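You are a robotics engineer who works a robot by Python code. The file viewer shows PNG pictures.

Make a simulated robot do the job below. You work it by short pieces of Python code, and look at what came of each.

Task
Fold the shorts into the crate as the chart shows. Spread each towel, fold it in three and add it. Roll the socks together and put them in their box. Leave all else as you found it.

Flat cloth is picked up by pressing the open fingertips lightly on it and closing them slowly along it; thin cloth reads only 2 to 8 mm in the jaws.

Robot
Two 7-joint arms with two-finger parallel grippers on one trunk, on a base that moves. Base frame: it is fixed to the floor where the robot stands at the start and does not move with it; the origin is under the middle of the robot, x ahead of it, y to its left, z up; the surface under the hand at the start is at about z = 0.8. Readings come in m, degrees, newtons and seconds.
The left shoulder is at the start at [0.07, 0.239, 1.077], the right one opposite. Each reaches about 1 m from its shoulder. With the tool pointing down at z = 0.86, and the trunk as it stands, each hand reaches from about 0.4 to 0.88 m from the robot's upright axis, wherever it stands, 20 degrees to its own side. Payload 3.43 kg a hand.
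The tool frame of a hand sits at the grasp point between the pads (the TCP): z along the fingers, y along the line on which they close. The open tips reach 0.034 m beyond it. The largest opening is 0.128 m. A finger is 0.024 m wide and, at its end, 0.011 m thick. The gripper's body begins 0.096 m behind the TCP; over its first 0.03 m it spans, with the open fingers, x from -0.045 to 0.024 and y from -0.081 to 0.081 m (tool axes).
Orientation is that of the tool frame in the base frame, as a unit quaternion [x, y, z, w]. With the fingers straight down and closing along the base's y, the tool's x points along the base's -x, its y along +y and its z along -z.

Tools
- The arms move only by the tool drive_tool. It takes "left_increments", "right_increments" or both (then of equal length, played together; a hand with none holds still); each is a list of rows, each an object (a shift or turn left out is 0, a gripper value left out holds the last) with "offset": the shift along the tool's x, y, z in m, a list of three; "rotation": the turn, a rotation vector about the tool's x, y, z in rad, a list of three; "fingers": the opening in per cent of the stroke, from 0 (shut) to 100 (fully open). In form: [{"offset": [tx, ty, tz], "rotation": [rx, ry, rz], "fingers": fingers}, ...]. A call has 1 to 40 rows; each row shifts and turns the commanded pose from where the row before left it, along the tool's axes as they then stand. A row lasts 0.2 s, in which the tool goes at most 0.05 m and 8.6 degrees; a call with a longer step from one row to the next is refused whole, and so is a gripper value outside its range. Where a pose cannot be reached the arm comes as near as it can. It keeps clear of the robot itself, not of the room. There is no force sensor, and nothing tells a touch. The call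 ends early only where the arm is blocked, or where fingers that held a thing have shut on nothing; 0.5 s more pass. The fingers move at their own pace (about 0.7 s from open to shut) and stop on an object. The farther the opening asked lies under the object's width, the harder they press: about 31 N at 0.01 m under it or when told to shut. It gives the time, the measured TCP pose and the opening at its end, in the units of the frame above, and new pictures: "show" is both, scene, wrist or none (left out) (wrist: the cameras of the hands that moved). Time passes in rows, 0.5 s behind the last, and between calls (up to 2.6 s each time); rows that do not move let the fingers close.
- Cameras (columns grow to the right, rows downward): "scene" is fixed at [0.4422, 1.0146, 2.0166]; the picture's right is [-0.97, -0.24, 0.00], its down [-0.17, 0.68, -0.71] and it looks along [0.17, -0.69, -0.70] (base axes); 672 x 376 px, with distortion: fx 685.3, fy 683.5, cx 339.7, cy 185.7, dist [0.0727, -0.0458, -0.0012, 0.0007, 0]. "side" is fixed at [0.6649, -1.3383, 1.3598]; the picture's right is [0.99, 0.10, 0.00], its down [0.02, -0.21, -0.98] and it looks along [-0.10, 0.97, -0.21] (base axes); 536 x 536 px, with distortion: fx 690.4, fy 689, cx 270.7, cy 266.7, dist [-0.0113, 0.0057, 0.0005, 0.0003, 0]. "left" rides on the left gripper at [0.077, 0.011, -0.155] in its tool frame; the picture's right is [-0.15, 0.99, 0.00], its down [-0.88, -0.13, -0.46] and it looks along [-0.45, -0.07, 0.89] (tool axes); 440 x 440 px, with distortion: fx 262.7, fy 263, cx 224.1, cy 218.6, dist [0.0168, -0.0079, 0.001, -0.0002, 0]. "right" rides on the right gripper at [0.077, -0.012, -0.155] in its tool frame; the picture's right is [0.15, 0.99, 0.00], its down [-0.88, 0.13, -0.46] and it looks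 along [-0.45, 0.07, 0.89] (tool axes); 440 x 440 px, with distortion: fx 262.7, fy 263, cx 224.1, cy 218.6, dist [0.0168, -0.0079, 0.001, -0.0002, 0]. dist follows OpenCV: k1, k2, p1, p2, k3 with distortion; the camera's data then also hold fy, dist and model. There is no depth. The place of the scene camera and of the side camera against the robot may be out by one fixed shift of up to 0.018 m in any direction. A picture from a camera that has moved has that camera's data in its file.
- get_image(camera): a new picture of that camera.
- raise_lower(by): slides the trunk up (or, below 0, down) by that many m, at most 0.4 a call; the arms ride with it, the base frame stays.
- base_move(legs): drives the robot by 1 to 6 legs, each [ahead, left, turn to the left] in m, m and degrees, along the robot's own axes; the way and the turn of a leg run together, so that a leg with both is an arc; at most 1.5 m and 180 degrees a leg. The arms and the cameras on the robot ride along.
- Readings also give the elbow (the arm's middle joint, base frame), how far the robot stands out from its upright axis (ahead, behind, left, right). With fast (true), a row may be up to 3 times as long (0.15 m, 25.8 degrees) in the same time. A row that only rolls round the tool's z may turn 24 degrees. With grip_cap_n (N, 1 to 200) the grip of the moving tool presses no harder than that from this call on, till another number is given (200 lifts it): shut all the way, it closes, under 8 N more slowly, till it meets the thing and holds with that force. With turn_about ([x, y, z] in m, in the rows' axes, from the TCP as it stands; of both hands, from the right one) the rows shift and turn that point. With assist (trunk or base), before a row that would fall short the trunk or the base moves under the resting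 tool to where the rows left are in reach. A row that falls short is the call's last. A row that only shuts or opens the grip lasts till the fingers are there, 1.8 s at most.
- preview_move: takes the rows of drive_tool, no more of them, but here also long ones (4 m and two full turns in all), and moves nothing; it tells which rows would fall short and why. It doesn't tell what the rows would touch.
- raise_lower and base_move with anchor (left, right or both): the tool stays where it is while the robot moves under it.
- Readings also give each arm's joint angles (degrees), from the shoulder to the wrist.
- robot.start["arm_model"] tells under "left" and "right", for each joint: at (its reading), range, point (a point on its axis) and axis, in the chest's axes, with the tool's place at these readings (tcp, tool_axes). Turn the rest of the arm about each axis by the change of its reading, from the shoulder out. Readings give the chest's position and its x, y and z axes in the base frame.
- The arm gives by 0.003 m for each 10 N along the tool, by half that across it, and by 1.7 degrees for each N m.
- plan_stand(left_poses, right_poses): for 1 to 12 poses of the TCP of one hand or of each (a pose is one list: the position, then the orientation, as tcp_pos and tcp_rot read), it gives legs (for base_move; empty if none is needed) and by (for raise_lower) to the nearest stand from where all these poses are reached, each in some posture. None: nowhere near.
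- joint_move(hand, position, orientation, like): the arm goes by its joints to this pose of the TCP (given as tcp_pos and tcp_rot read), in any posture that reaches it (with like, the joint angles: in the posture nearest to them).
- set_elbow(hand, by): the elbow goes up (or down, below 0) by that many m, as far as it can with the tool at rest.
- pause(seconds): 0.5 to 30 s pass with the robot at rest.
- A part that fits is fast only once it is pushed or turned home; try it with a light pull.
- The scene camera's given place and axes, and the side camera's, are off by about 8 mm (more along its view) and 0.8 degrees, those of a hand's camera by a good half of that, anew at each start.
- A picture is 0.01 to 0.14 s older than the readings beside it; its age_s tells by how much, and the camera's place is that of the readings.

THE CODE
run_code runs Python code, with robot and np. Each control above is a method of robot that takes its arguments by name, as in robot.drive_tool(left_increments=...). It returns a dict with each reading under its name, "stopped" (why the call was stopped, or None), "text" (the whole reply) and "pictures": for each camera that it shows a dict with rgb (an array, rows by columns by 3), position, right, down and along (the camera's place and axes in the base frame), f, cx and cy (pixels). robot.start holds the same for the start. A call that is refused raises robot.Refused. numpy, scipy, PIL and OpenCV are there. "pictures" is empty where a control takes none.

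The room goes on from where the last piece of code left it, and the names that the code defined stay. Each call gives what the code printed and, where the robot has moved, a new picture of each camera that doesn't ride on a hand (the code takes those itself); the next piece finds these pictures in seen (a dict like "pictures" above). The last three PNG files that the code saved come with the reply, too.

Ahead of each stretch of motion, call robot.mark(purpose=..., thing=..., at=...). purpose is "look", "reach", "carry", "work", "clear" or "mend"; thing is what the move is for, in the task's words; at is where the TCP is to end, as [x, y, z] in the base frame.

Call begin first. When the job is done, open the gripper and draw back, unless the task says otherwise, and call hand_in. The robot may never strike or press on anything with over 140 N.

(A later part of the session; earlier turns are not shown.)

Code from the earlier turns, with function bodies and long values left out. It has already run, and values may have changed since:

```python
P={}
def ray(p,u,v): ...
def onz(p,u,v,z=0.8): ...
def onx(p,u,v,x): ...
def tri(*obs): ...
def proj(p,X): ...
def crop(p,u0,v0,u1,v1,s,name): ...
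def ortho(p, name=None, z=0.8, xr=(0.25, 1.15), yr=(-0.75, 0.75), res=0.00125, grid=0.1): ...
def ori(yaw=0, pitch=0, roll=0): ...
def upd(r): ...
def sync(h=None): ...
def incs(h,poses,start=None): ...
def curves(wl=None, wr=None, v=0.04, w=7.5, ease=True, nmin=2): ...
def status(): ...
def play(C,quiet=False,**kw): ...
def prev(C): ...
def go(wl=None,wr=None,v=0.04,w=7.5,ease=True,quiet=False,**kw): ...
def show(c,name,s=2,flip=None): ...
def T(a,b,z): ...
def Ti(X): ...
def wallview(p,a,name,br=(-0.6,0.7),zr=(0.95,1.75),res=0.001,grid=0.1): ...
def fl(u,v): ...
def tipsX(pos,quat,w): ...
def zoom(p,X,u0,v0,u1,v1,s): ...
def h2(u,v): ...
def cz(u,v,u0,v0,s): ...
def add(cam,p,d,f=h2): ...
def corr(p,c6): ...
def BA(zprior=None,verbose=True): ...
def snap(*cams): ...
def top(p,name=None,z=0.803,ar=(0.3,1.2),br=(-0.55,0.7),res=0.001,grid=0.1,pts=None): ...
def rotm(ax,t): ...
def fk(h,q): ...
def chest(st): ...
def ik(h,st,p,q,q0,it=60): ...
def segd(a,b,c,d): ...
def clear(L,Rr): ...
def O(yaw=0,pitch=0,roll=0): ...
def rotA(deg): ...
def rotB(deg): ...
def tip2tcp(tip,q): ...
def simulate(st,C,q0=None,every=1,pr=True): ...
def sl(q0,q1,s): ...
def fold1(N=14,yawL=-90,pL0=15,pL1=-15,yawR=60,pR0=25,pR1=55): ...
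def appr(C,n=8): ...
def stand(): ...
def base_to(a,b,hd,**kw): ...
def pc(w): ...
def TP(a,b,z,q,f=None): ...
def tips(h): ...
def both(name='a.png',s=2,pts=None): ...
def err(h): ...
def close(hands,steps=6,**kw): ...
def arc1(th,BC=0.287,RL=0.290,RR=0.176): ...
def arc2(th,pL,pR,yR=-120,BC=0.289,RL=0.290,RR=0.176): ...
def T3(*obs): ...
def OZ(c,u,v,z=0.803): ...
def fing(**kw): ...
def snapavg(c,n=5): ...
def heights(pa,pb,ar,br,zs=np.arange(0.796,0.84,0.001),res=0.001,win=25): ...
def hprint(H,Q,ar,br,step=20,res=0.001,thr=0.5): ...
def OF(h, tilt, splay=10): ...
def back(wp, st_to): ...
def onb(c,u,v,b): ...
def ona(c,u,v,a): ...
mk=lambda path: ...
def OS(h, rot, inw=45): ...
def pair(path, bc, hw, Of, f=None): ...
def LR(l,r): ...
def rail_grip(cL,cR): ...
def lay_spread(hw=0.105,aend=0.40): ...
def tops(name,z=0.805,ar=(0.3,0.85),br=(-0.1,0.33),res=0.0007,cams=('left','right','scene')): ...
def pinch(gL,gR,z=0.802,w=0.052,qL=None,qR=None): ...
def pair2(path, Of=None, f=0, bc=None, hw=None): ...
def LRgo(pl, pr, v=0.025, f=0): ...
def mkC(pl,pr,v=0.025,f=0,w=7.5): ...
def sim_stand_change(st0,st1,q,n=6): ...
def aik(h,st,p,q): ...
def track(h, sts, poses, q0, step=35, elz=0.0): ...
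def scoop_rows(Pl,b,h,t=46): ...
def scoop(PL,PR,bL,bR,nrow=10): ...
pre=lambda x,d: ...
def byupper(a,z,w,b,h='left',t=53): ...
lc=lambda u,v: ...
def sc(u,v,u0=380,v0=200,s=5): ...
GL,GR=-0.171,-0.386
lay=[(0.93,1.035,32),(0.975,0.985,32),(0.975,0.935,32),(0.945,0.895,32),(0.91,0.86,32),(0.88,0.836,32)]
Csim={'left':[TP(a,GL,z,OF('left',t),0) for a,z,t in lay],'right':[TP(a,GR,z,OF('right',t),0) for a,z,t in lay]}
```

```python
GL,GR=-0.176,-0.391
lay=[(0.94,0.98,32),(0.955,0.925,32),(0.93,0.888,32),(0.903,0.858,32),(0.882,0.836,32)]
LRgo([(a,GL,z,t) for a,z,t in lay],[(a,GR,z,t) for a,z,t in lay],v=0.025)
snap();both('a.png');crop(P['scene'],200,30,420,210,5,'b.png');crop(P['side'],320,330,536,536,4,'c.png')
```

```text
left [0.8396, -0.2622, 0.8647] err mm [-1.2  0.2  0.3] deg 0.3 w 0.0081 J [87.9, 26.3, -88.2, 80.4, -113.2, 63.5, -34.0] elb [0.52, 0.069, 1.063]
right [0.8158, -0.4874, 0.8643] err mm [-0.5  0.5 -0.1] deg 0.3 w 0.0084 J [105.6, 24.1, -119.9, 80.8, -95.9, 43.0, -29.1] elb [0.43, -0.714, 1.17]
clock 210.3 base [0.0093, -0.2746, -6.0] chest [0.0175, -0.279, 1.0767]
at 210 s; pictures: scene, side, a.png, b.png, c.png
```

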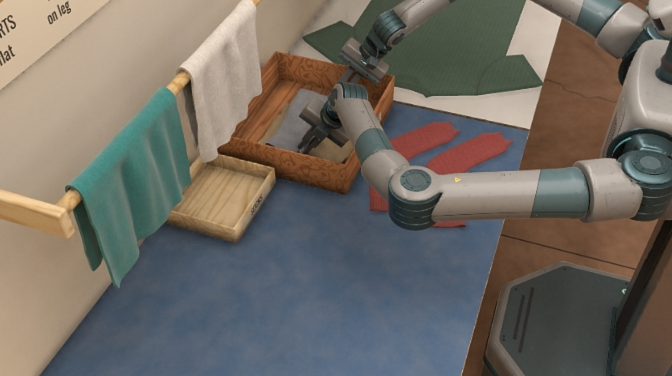

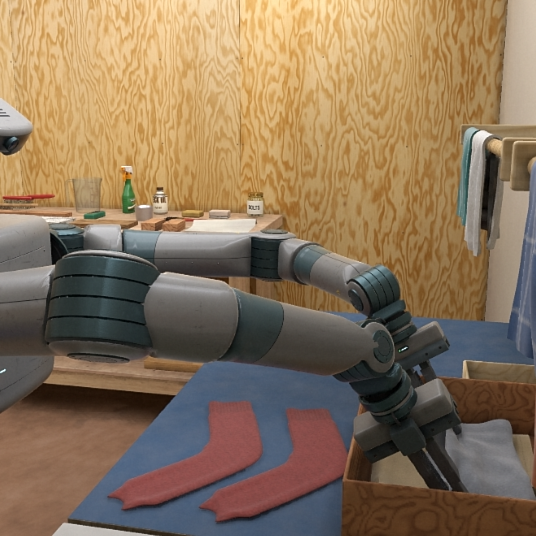

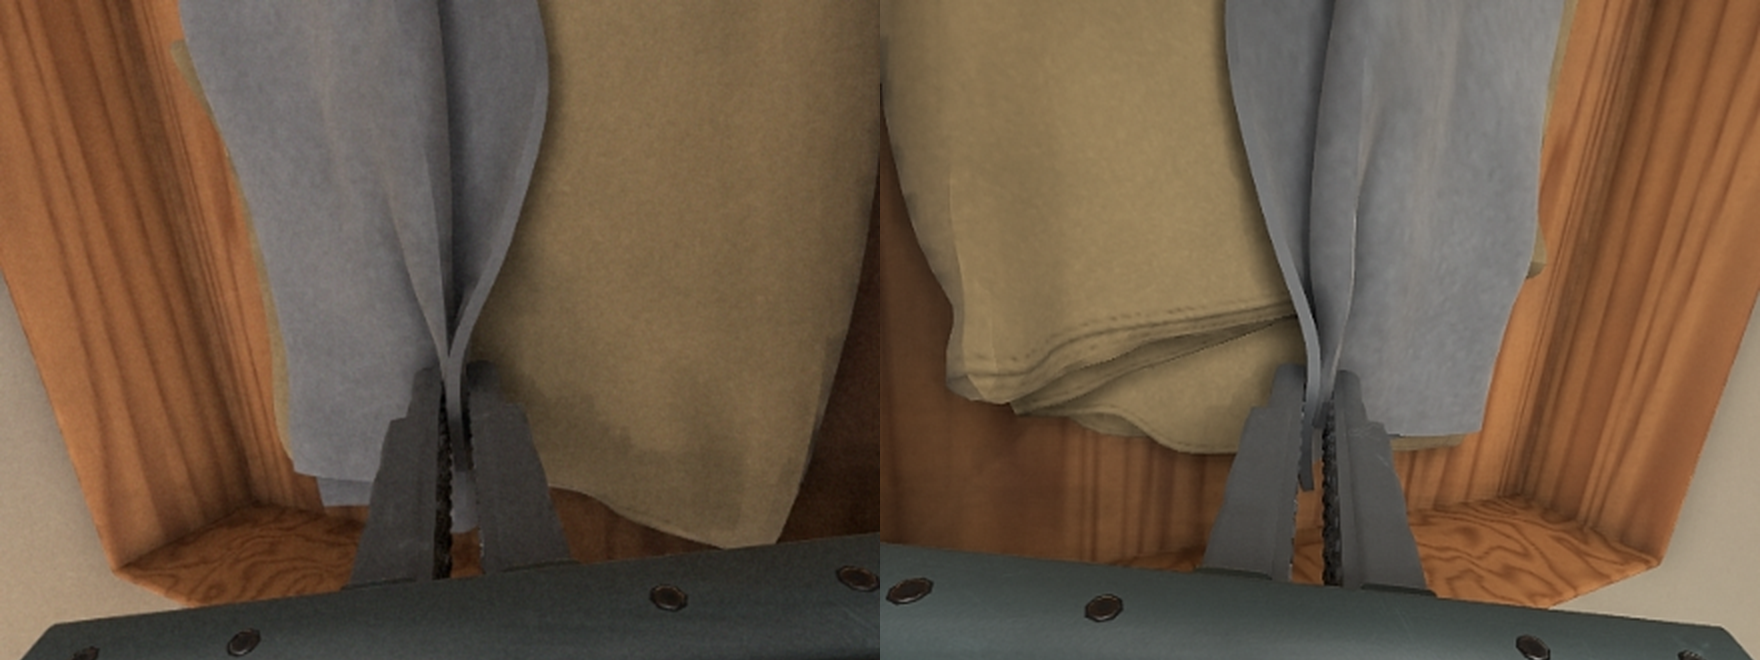

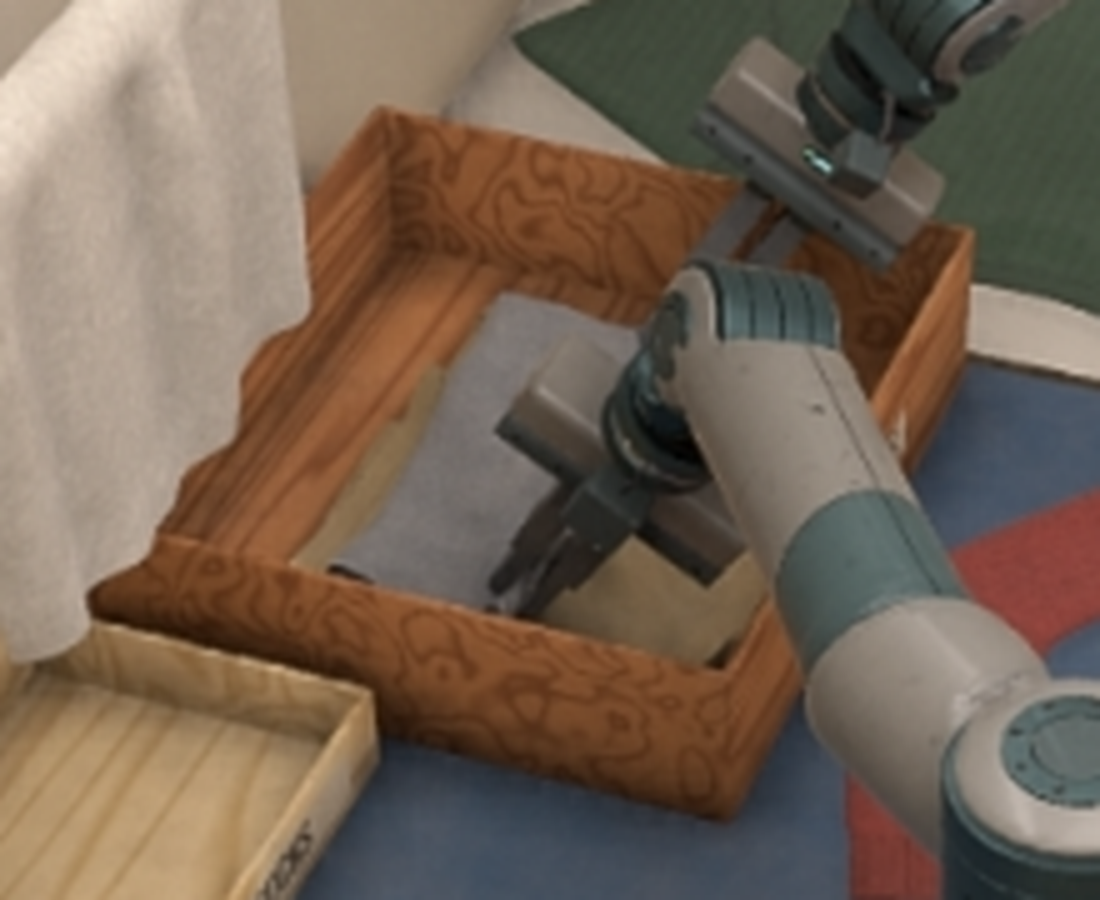

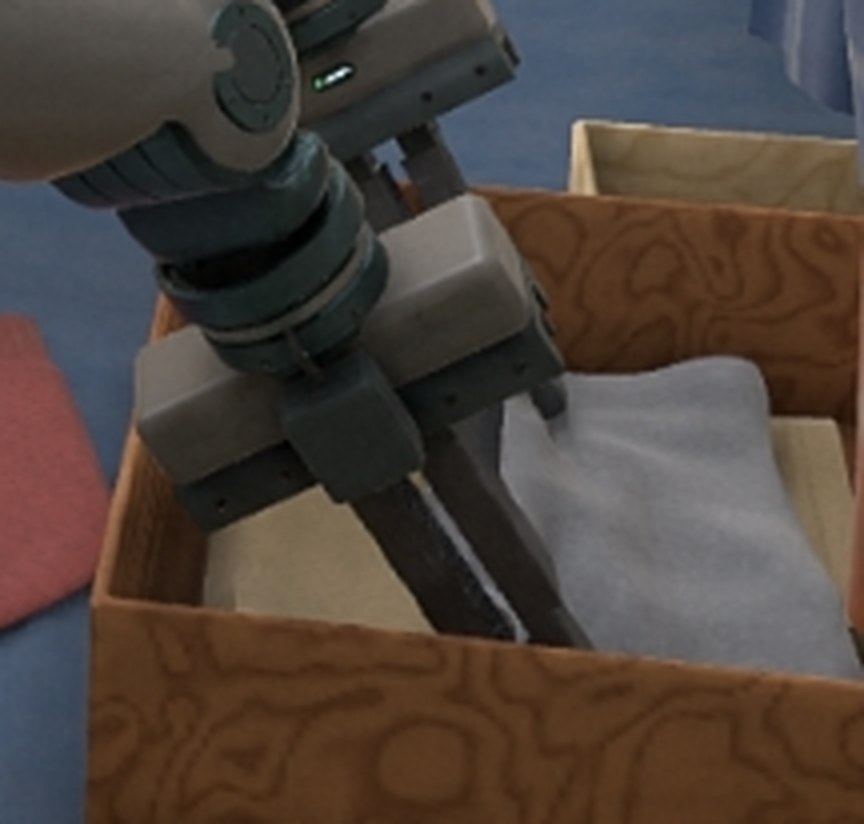

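```python
rel=[(0.874,0.833,0.022),(0.858,0.833,0.04),(0.838,0.835,0.05),(0.826,0.845,0.05),(0.815,0.885,0.05)]
WL=scoop_rows(rel,GL,'left',31);WR=scoop_rows(rel,GR,'right',31)
bc=-0.272
L,Rr=pair([(0.80,1.05,(45,30),0.15)],bc,0.11,OS,40)
C1=curves(WL,WR,v=0.016)
r=prev(C1)
robot.mark(purpose='clear',thing='grey towel',at=[float(x) for x in L[0][0]])
if 'every row' in r['text']:
    play(C1);snap();both('a.png');crop(P['scene'],200,30,420,210,5,'b.png');crop(P['side'],320,330,536,536,4,'c.png')
```

```text
7 rows: every row is in reach
left [0.7954, -0.2572, 0.9268] err mm [-0.6  0.4  0.2] deg 0.2 w 0.0504 J [92.8, 29.5, -86.3, 89.9, -109.9, 70.9, -29.6] elb [0.513, 0.092, 1.098]
right [0.7709, -0.4825, 0.9266] err mm [-0.6  0.6  0. ] deg 0.2 w 0.0504 J [113.2, 27.3, -119.4, 90.5, -93.7, 48.1, -25.6] elb [0.404, -0.733, 1.218]
clock 212.5 base [0.0093, -0.2746, -6.0] chest [0.0174, -0.279, 1.0768]
at 213 s; pictures: scene, side, a.png, b.png, c.png
```

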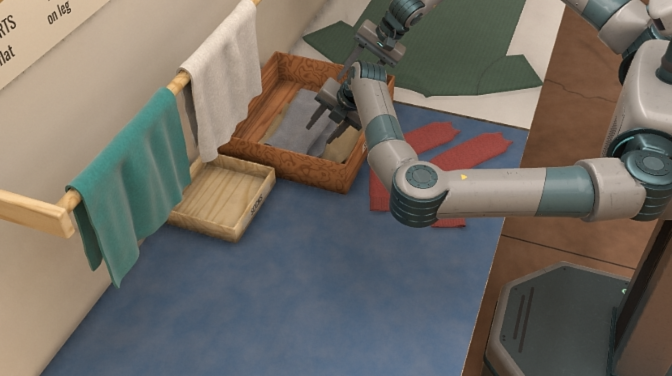

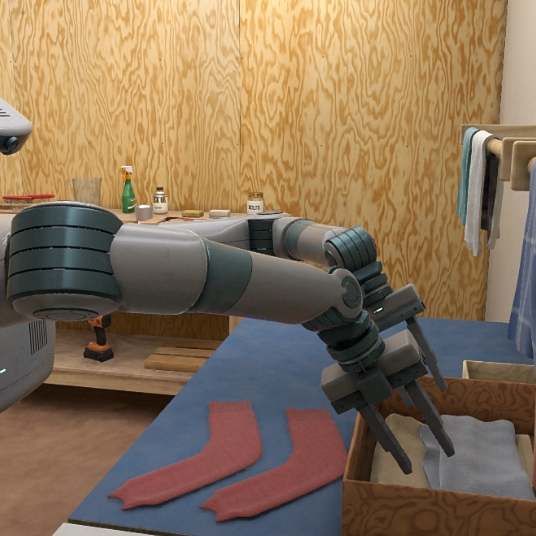

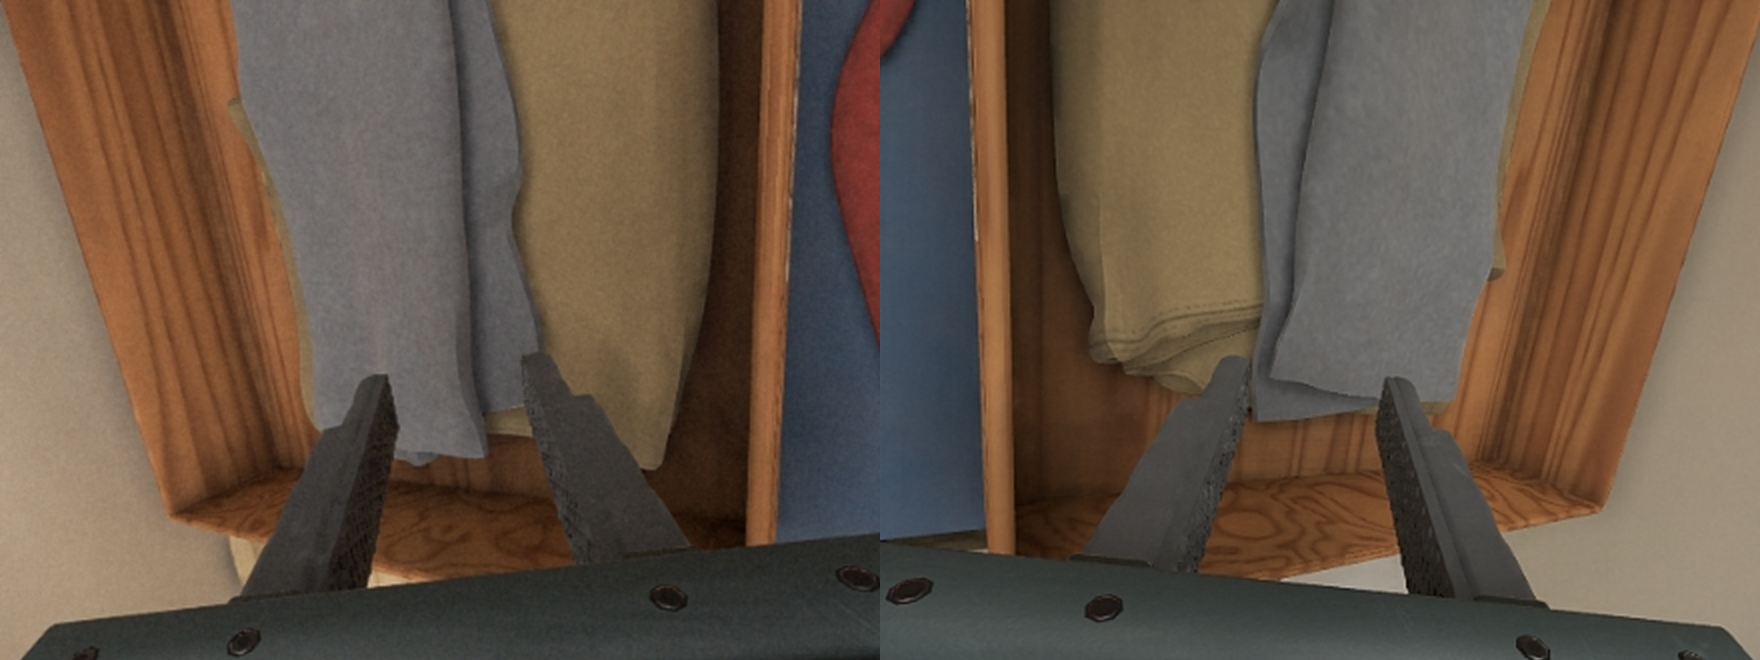

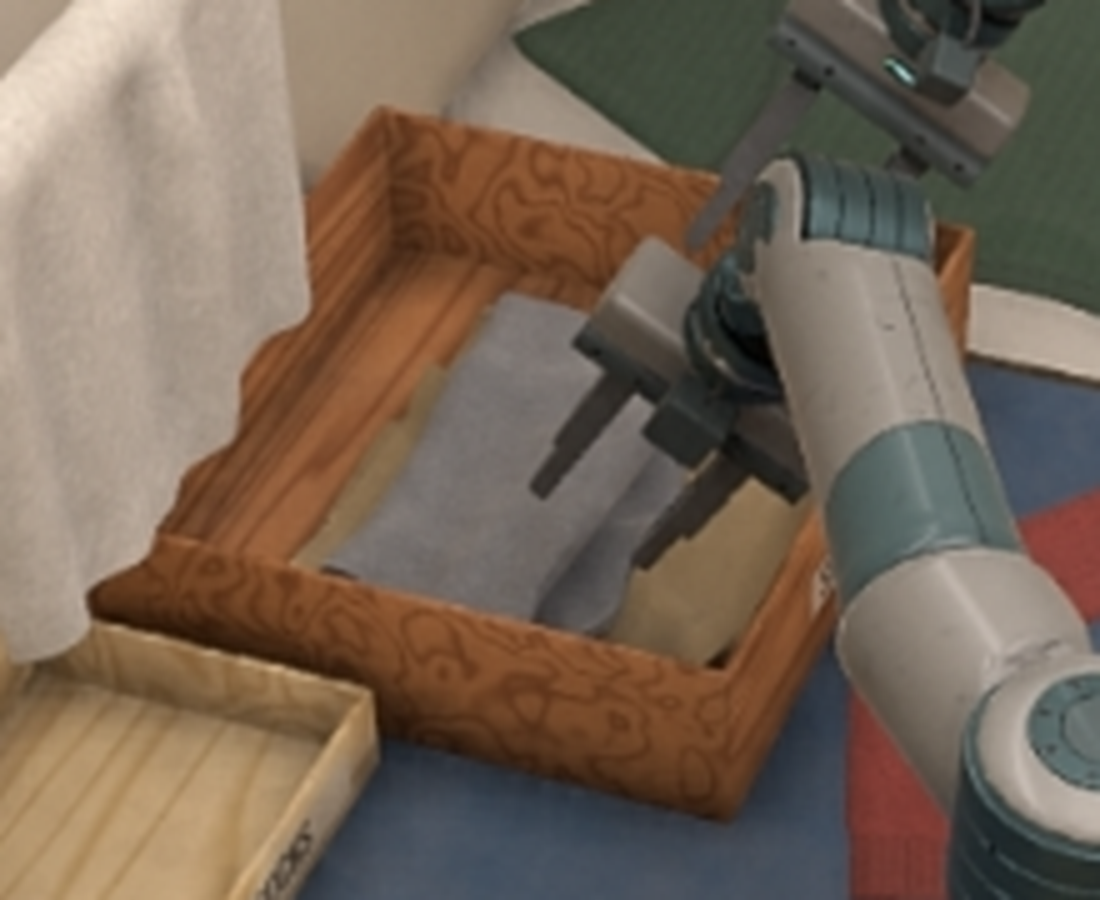

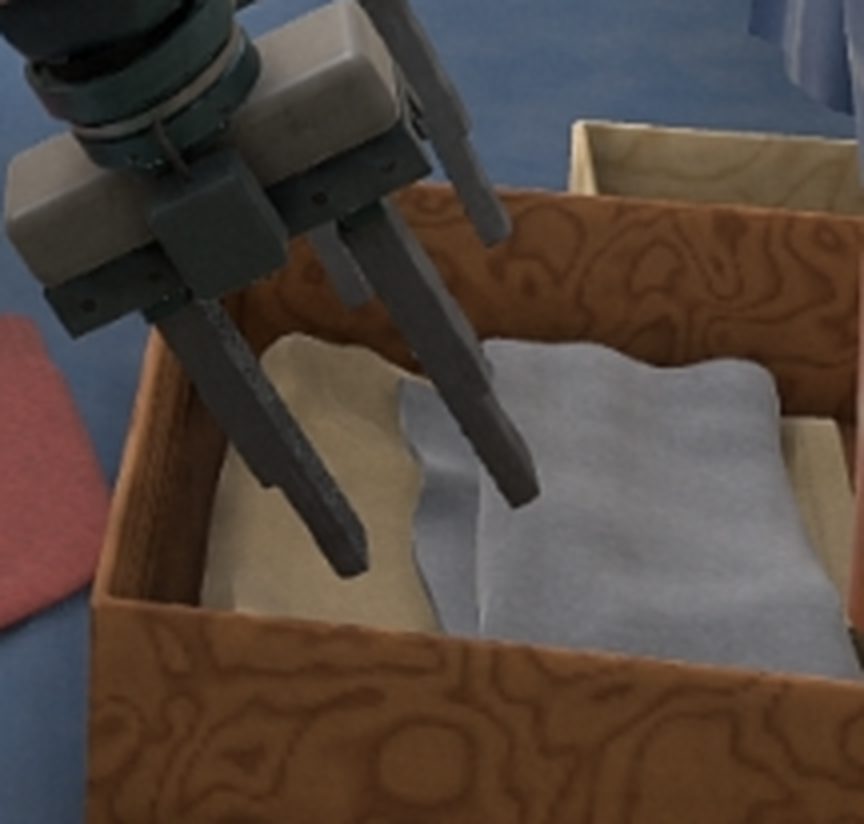

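```python
tops('a.png',z=0.83,ar=(0.72,1.09),br=(-0.48,-0.08),res=0.0007)
print('L1 left',OZ('left',*h2(486,458),z=0.835),'B left',OZ('left',*h2(532,405),z=0.823))
print('B right',OZ('right',*h2(1255-880,420),z=0.82),'L1 right',OZ('right',*h2(1272-880,378),z=0.835),'L2 right',OZ('right',*h2(1454-880,400),z=0.825))
H,Q=heights(P['left'],P['right'],(0.8,1.03),(-0.38,-0.18),zs=np.arange(0.81,0.86,0.001));hprint(H,Q,(0.8,1.03),(-0.38,-0.18),thr=0.35)
```

```text
L1 left [ 0.8655 -0.1231  0.835 ] B left [ 0.8411 -0.1497  0.823 ]
B right [ 0.8523 -0.4247  0.82  ] L1 right [ 0.8516 -0.3983  0.835 ] L2 right [ 0.9969 -0.4124  0.825 ]
      -0.19 -0.21 -0.23 -0.25 -0.27 -0.29 -0.31 -0.33 -0.35 -0.37
 1.02    20    20    30    29    22    29    29    39    28    23
 1.00     .    47    40    50    53    40    32    40    40    23
 0.98     .    58    55    22    27    41    37    41    39     .
 0.96     .     .    56    40    41    42    41    55     .     .
 0.94     .     .    35    35    36    36    36    39     .     .
 0.92     .     .     .    38    37    39    38    30     .     .
 0.90     .     .     .    44    46    43    41     .     .    22
 0.88     .     .     .    15    13    10    10    10     .     .
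 0.86     .     .     .    14    25    34    22    15     .     .
 0.84     .     .     .     .    23    21    14     .     .     .
 0.82     .     .     .     .    28    29     .     .     .     .
at 213 s; pictures: a.png
```

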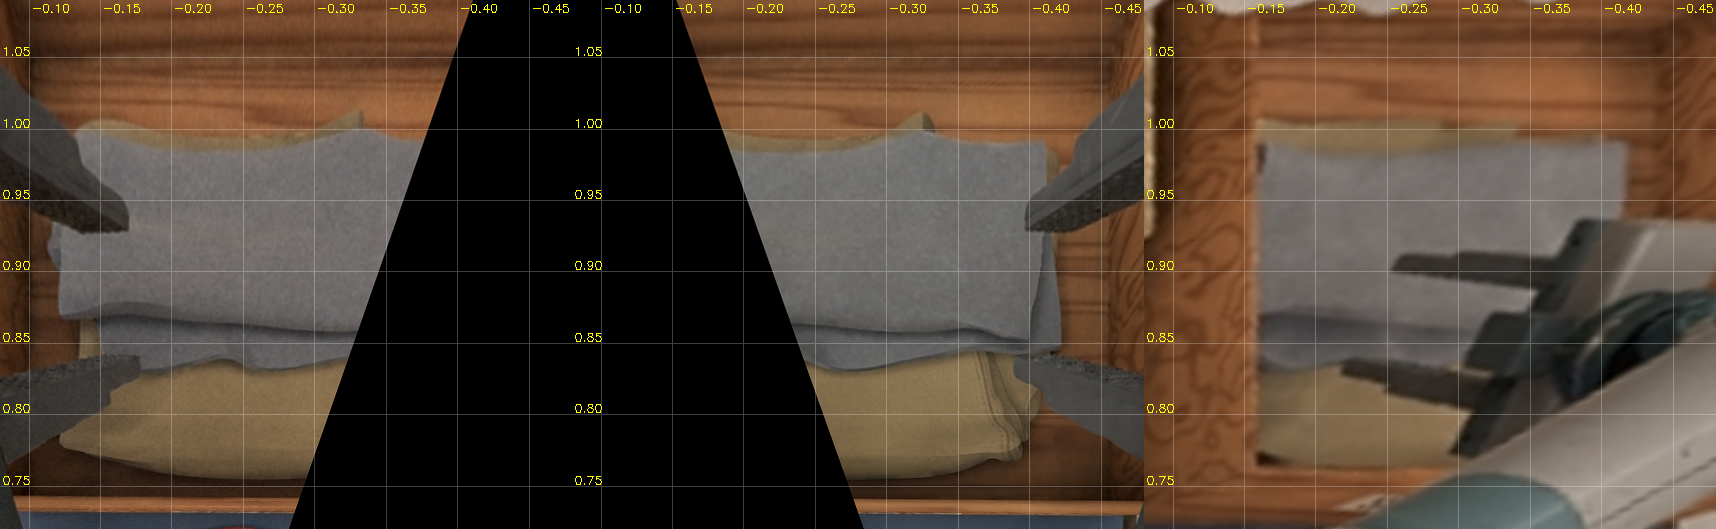

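```python
bc=-0.272
L,Rr=pair([(0.80,1.05,(45,30),0.15),(0.835,1.115,(0,45),0.185)],bc,0.11,OS,40)
C=curves(L,Rr,v=0.04);r=prev(C)
q,worst,cm=simulate(stand(),C,pr=False);print(worst,cm,[np.degrees(q[h]).round() for h in q])
if 'every row' in r['text']:
    robot.mark(purpose='reach',thing='white towel',at=[float(x) for x in T(0.89,0.20,1.12)])
    play(C)
    base_to(0.05,0.082,0)
    snap();both('a.png');print(tips('left'),tips('right'))
```

```text
20 rows: every row is in reach
0.00018844138648697436 0.13085358262862462 [array([ 73.,  52., -59.,  98., -86.,  19., -12.]), array([ 105.,   55., -106.,   98., -121.,   -6.,   38.])]
left [0.7986, -0.1505, 1.1148] err mm [-0.8 -0.3 -0.2] deg 0.3 w 0.0504 J [74.2, 54.3, -60.6, 100.1, -88.4, 17.7, -8.0] elb [0.408, 0.253, 1.019]
right [0.7538, -0.5656, 1.1149] err mm [-0.5  0.2 -0.1] deg 0.2 w 0.0504 J [101.1, 56.7, -99.7, 100.4, -126.3, -2.5, 42.0] elb [0.277, -0.89, 1.123]
clock 218.2 base [0.0093, -0.2746, -6.0] chest [0.0165, -0.2789, 1.0774]
stopped None stand [ 0.05   0.075 -0.2    1.077]
[0.848  0.2604 1.1149] [ 0.8453 -0.1096  1.1151]
at 221 s; pictures: scene, side, a.png
```

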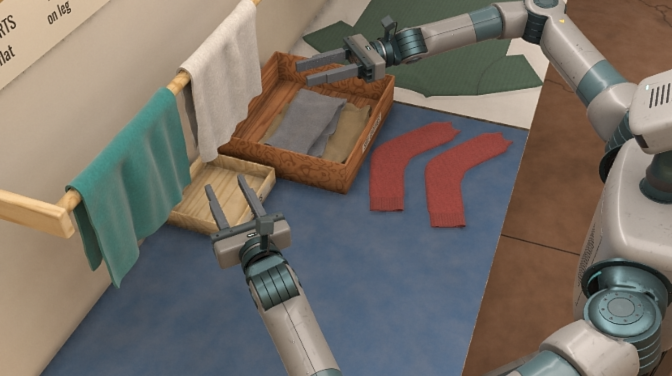

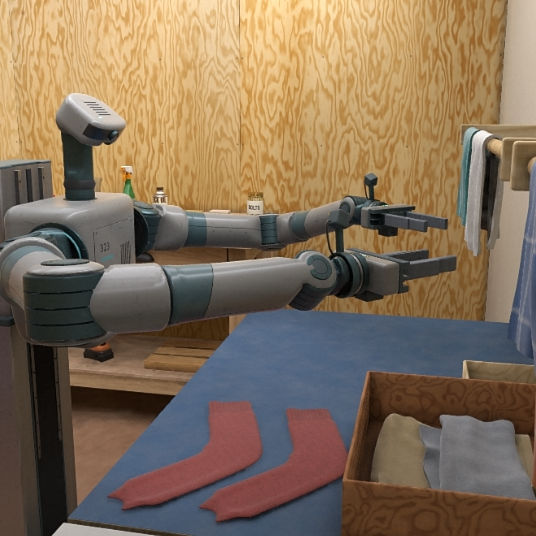

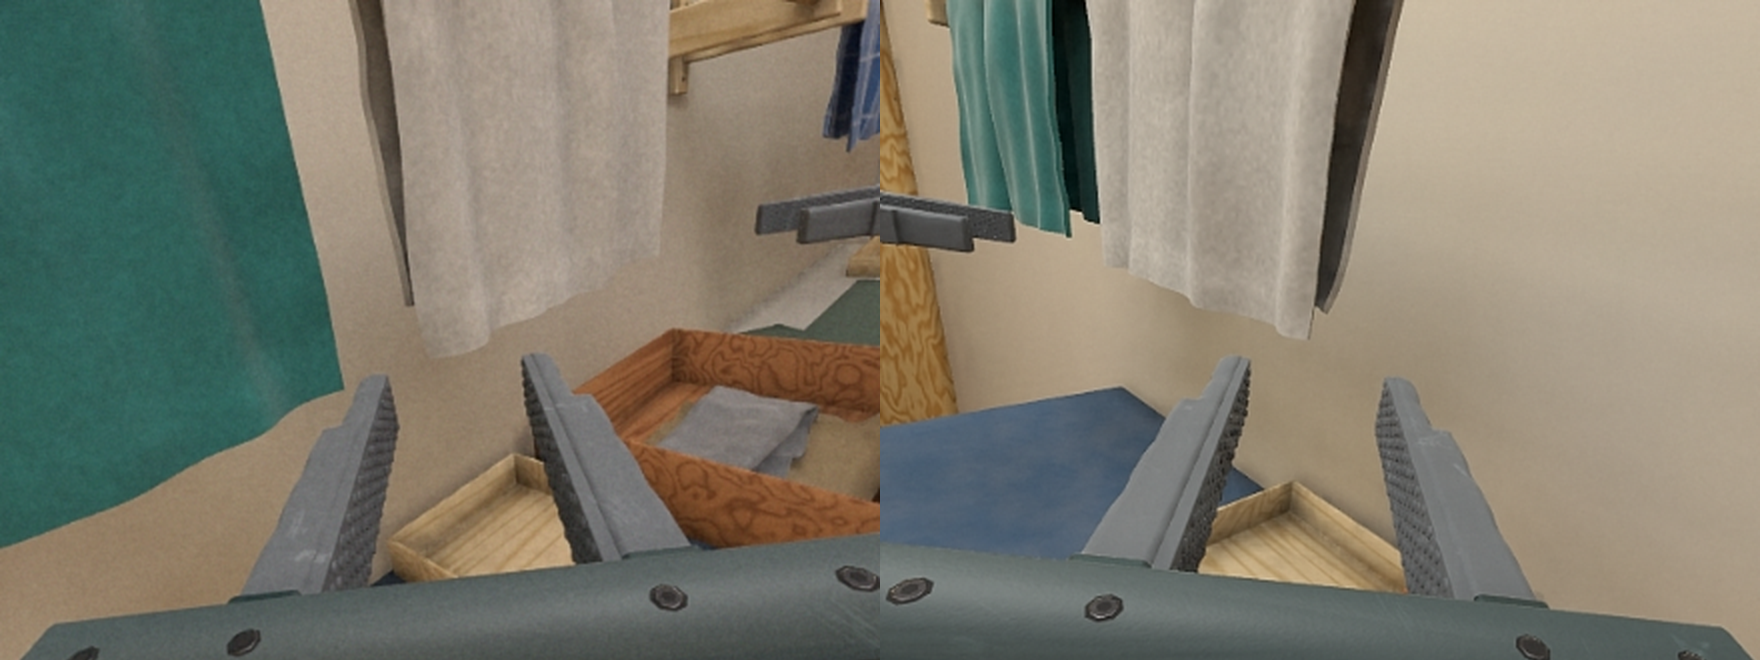

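```python
print('L corner',LR((429,358),(1105,266)))
print('R corner',LR((660,256),(1309,339)))
print('teal R corner',LR((343,388),(1071,237)))
print('L corner scene',T3((P['left'],*h2(429,358)),(P['scene'],204.5,163)))
print('back L', T3((P['left'],*h2(410,305)),(P['scene'],197,148)))
crop(P['left'],150,80,350,220,5,'b.png');crop(P['right'],60,80,260,220,5,'c.png');crop(P['scene'],150,0,290,190,5,'d.png')
```

```text
L corner (array([0.9176, 0.2123, 1.1008]), [0.0035, 0.0035])
R corner (array([ 0.912 , -0.039 ,  1.1084]), [0.0023, 0.0023])
teal R corner (array([0.914 , 0.2712, 1.1102]), [0.0003, 0.0003])
L corner scene (array([0.9216, 0.2089, 1.1032]), [0.0011, 0.0011])
back L (array([0.9387, 0.2006, 1.1296]), [0.002, 0.002])
at 221 s; pictures: b.png, c.png, d.png
```

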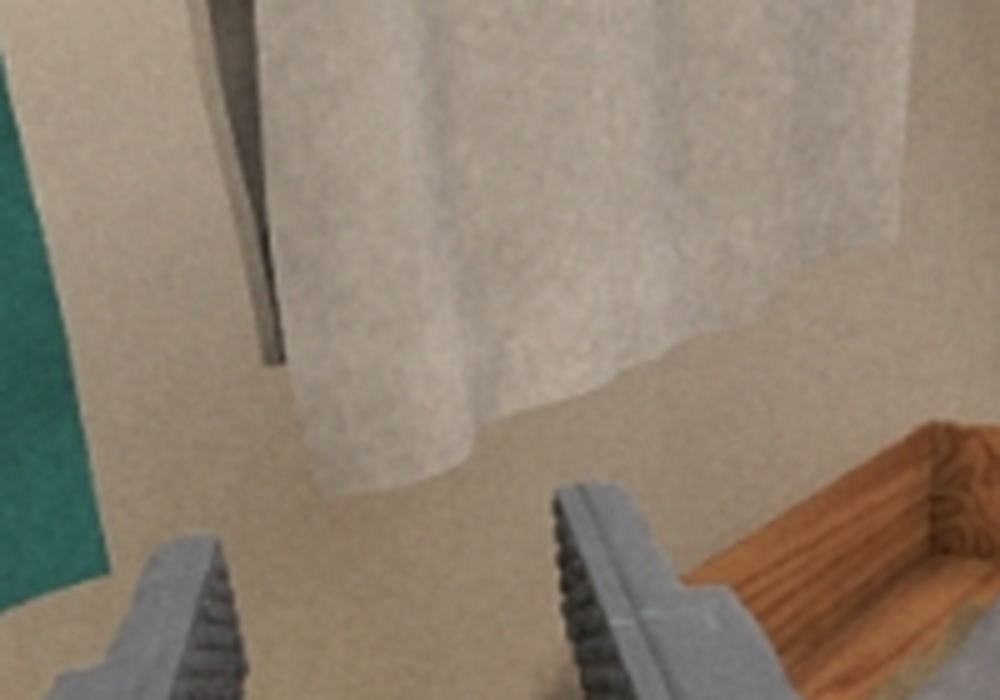

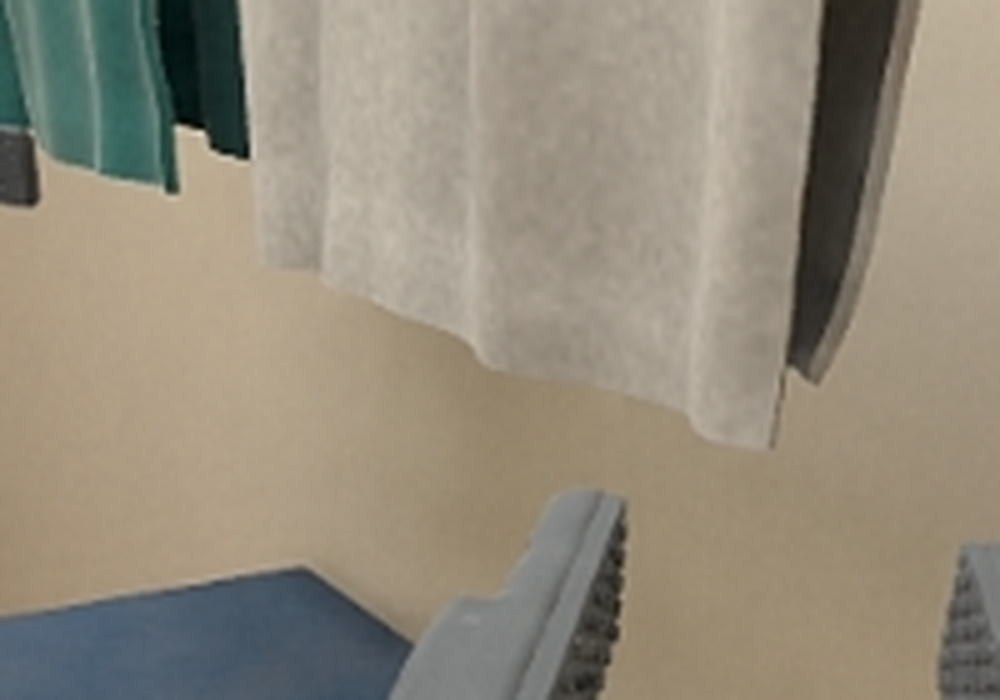

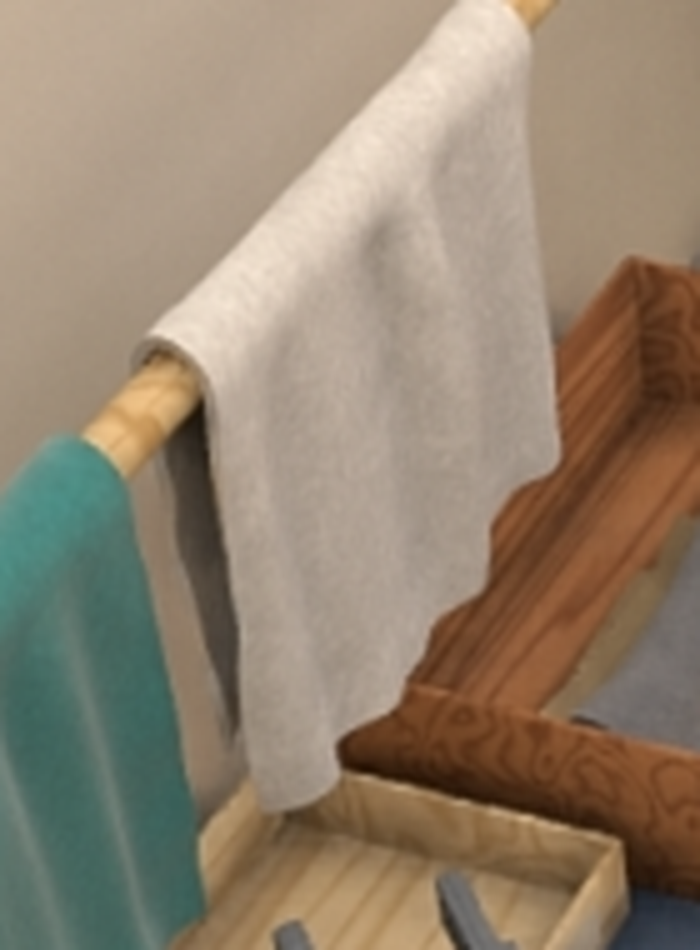

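```python
cr=lambda u,v,u0,v0,s=5:((u+.5)/s-.5+u0,(v+.5)/s-.5+v0)
print('left cam edge',[OZ('left',*cr(u,v,150,80),z=1.103).round(3) for u,v in [(322,494),(380,490),(440,474),(468,455),(476,428),(530,408),(600,385),(680,342),(750,320)]])
print('scene edge',[OZ('scene',*cr(u,v,150,0),z=1.103).round(3) for u,v in [(268,812),(300,808),(335,785),(340,740),(398,708),(435,625),(485,590),(500,510),(558,465)]])
print('right cam edge',[OZ('right',*cr(u,v,60,80),z=1.108).round(3) for u,v in [(772,448),(730,446),(697,435),(685,410),(600,385),(495,370)]])
print('back R',[OZ('right',*cr(820,384,60,80),z=z).round(3) for z in (1.12,1.13,1.14)], onb(P['side'],489,247,-0.035))
crop(P['side'],440,110,536,280,6,'b.png')
```

```text
left cam edge [array([0.923, 0.21 , 1.103]), array([0.912, 0.202, 1.103]), array([0.906, 0.189, 1.103]), array([0.909, 0.177, 1.103]), array([0.921, 0.16 , 1.103]), array([0.919, 0.142, 1.103]), array([0.914, 0.12 , 1.103]), array([0.918, 0.078, 1.103]), array([0.911, 0.052, 1.103])]
scene edge [array([0.925, 0.206, 1.103]), array([0.914, 0.2  , 1.103]), array([0.908, 0.183, 1.103]), array([0.918, 0.158, 1.103]), array([0.905, 0.133, 1.103]), array([0.915, 0.08 , 1.103]), array([0.905, 0.052, 1.103]), array([9.230e-01, 1.000e-03, 1.103e+00]), array([ 0.912, -0.037,  1.103])]
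right cam edge [array([ 0.919, -0.033,  1.108]), array([ 0.91 , -0.028,  1.108]), array([ 0.908, -0.019,  1.108]), array([ 9.200e-01, -1.000e-03,  1.108e+00]), array([0.913, 0.023, 1.108]), array([0.895, 0.042, 1.108])]
back R [array([ 0.938, -0.027,  1.12 ]), array([ 0.907, -0.056,  1.13 ]), array([ 0.875, -0.085,  1.14 ])] [ 0.9302 -0.035   1.1239]
at 221 s; pictures: b.png
```

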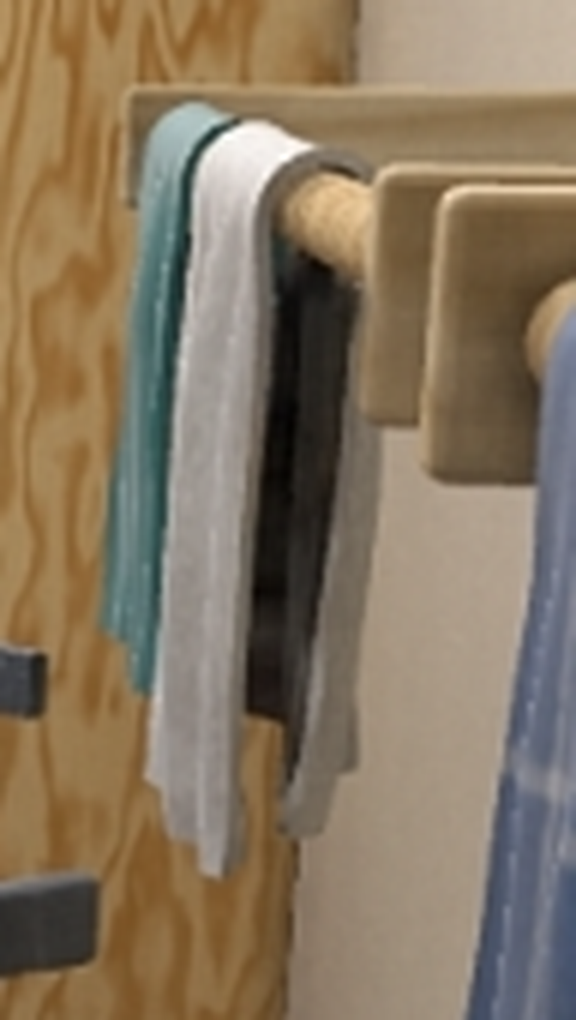

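```python
gl=np.array([0.931,0.179,1.112]);gr=np.array([0.931,-0.009,1.110])
dl=np.array([0.707,-0.707,0]);dr=np.array([0.707,0.707,0])
go([TP(*(gl-0.05*dl),OS('left',0),pc(0.054)),TP(*gl,OS('left',0),pc(0.054))],[TP(*(gr-0.05*dr),OS('right',0),pc(0.044)),TP(*gr,OS('right',0),pc(0.044))],v=0.025)
snap();both('a.png');crop(P['side'],400,150,536,320,6,'b.png');crop(P['scene'],150,50,330,220,5,'c.png')
```

```text
left [0.9236, 0.1031, 1.1124] err mm [ 0.  -0.8  0.4] deg 0.1 w 0.0535 J [77.6, 38.9, -62.5, 84.6, -91.9, 18.4, -9.6] elb [0.531, 0.505, 1.017]
right [0.8978, -0.1314, 1.1104] err mm [-0.3 -0.6  0.4] deg 0.2 w 0.0445 J [96.4, 39.5, -95.0, 84.4, -123.7, -0.7, 38.6] elb [0.423, -0.461, 1.114]
clock 222.9 base [0.0581, 0.0689, -6.4] chest [0.0673, 0.0698, 1.0774]
at 223 s; pictures: scene, side, a.png, b.png, c.png
```

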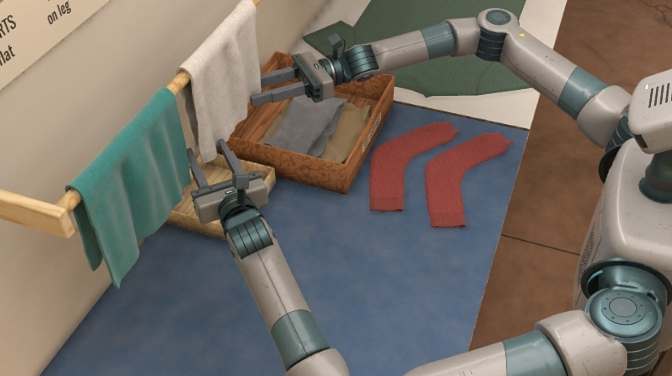

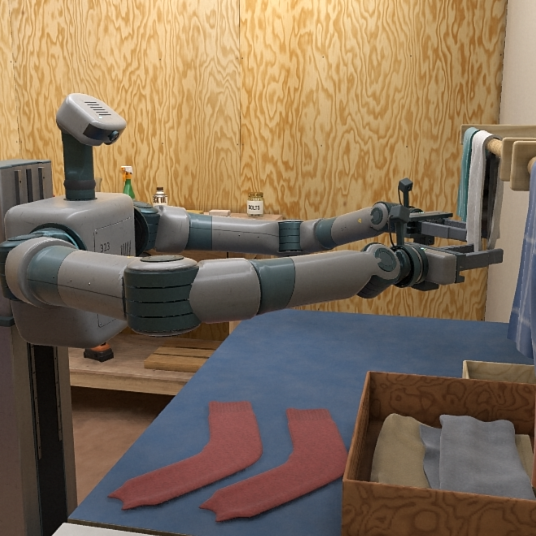

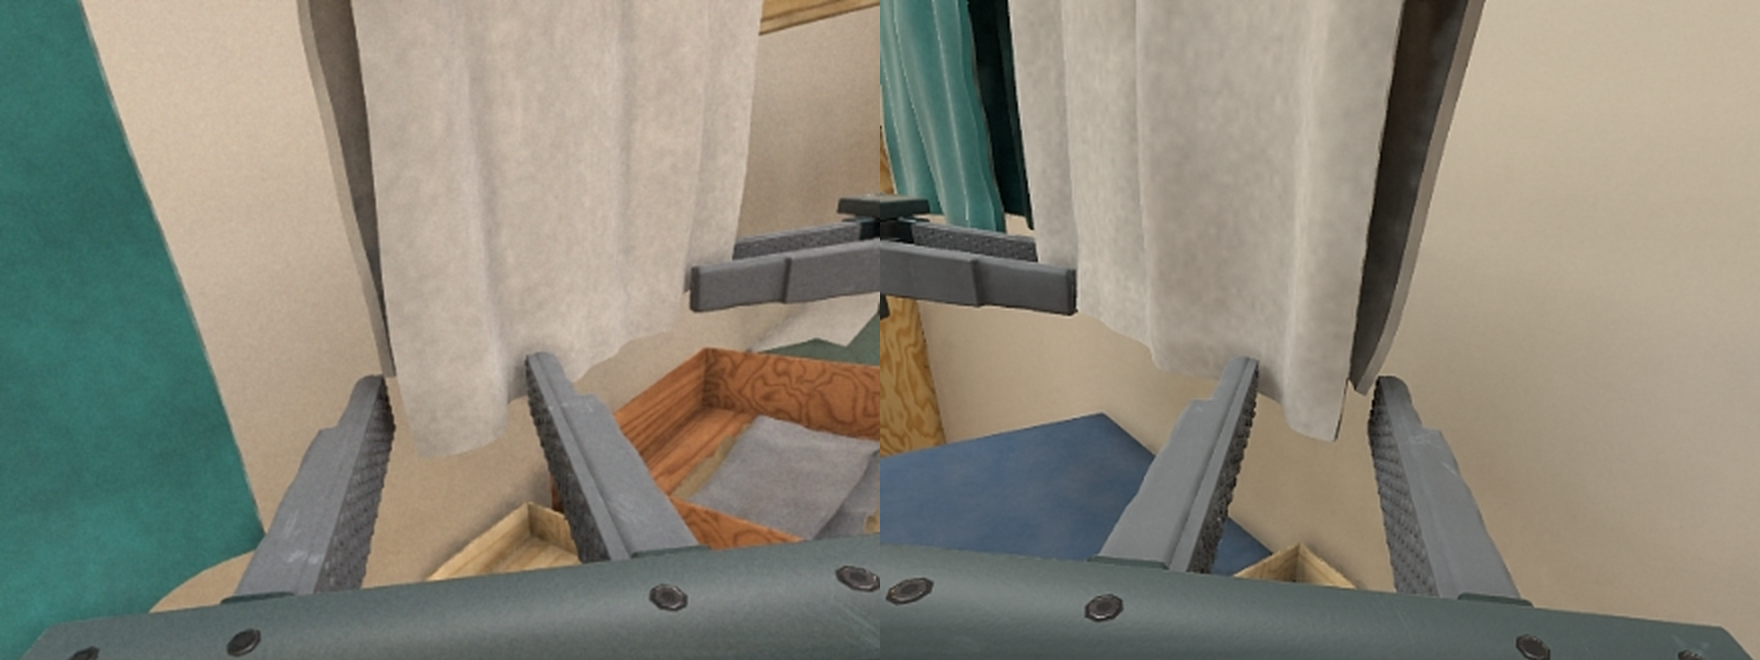

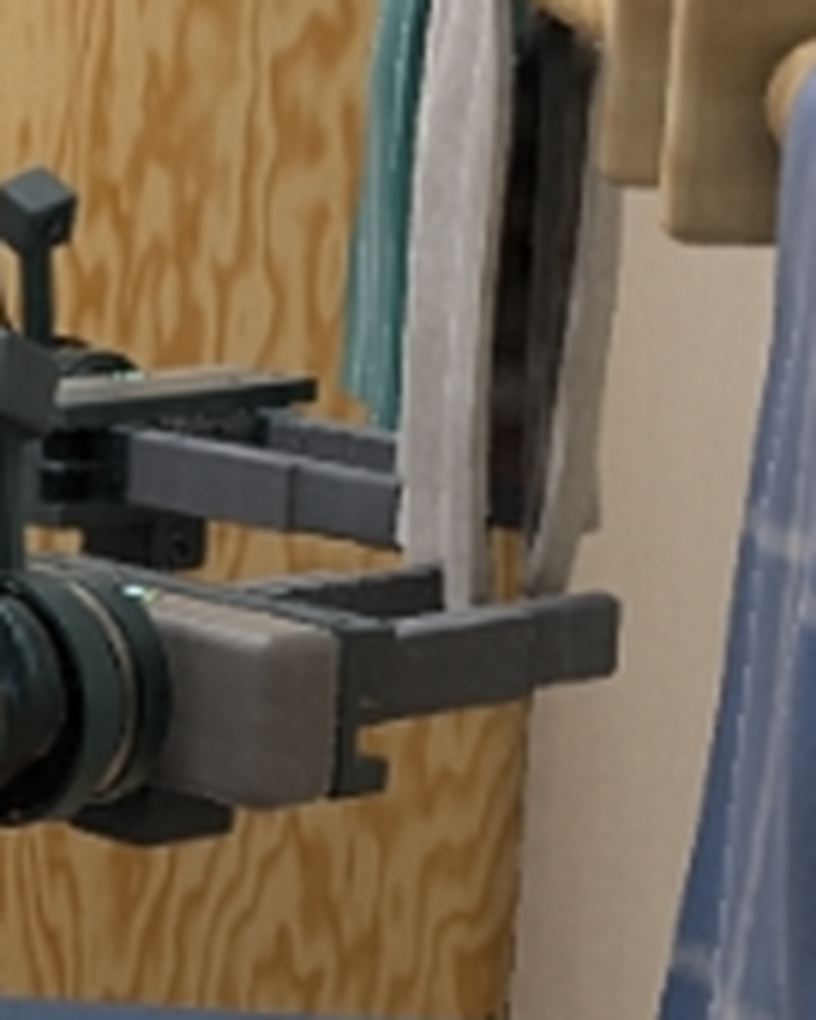

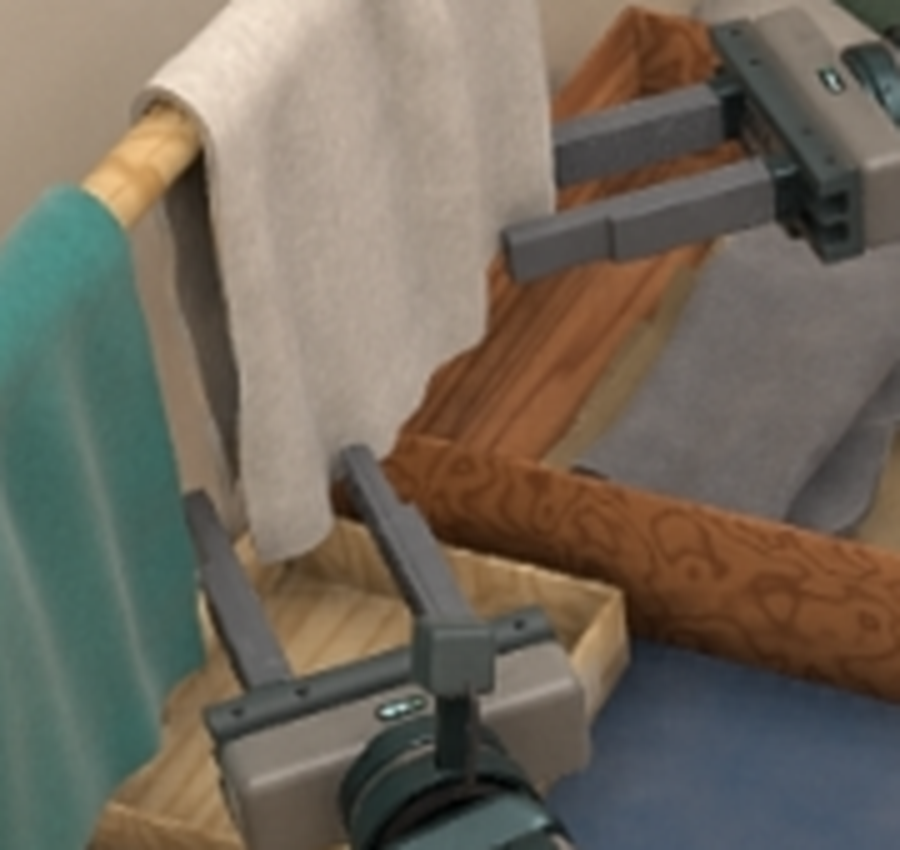

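```python
gl2=np.array([0.902,0.179,1.111]);gr2=np.array([0.908,-0.009,1.108])
s=np.array([0.2,0.42,0.64,0.84,1,1,1]);sf=np.array([0,0.15,0.37,0.6,0.82,1,1])
C={'left':[TP(*(gl+(gl2-gl)*x),OS('left',0),pc(0.054)*(1-y)) for x,y in zip(s,sf)],'right':[TP(*(gr+(gr2-gr)*x),OS('right',0),pc(0.044)*(1-y)) for x,y in zip(s,sf)]}
play(C)
snap();both('a.png');crop(P['side'],400,150,536,320,6,'b.png');crop(P['scene'],150,50,330,220,5,'c.png')
```

```text
left [0.895, 0.1065, 1.1112] err mm [ 0.2 -0.5  0.2] deg 0.3 w 0.0031 J [77.0, 42.0, -63.3, 91.6, -104.1, 17.7, 3.9] elb [0.519, 0.526, 1.016]
right [0.8748, -0.1292, 1.1085] err mm [-0.4 -0.9  0.5] deg 0.3 w 0.0039 J [91.1, 41.9, -86.4, 90.1, -126.2, 5.4, 36.8] elb [0.413, -0.474, 1.087]
clock 225.7 base [0.0581, 0.0689, -6.4] chest [0.0671, 0.0699, 1.0777]
at 226 s; pictures: scene, side, a.png, b.png, c.png
```

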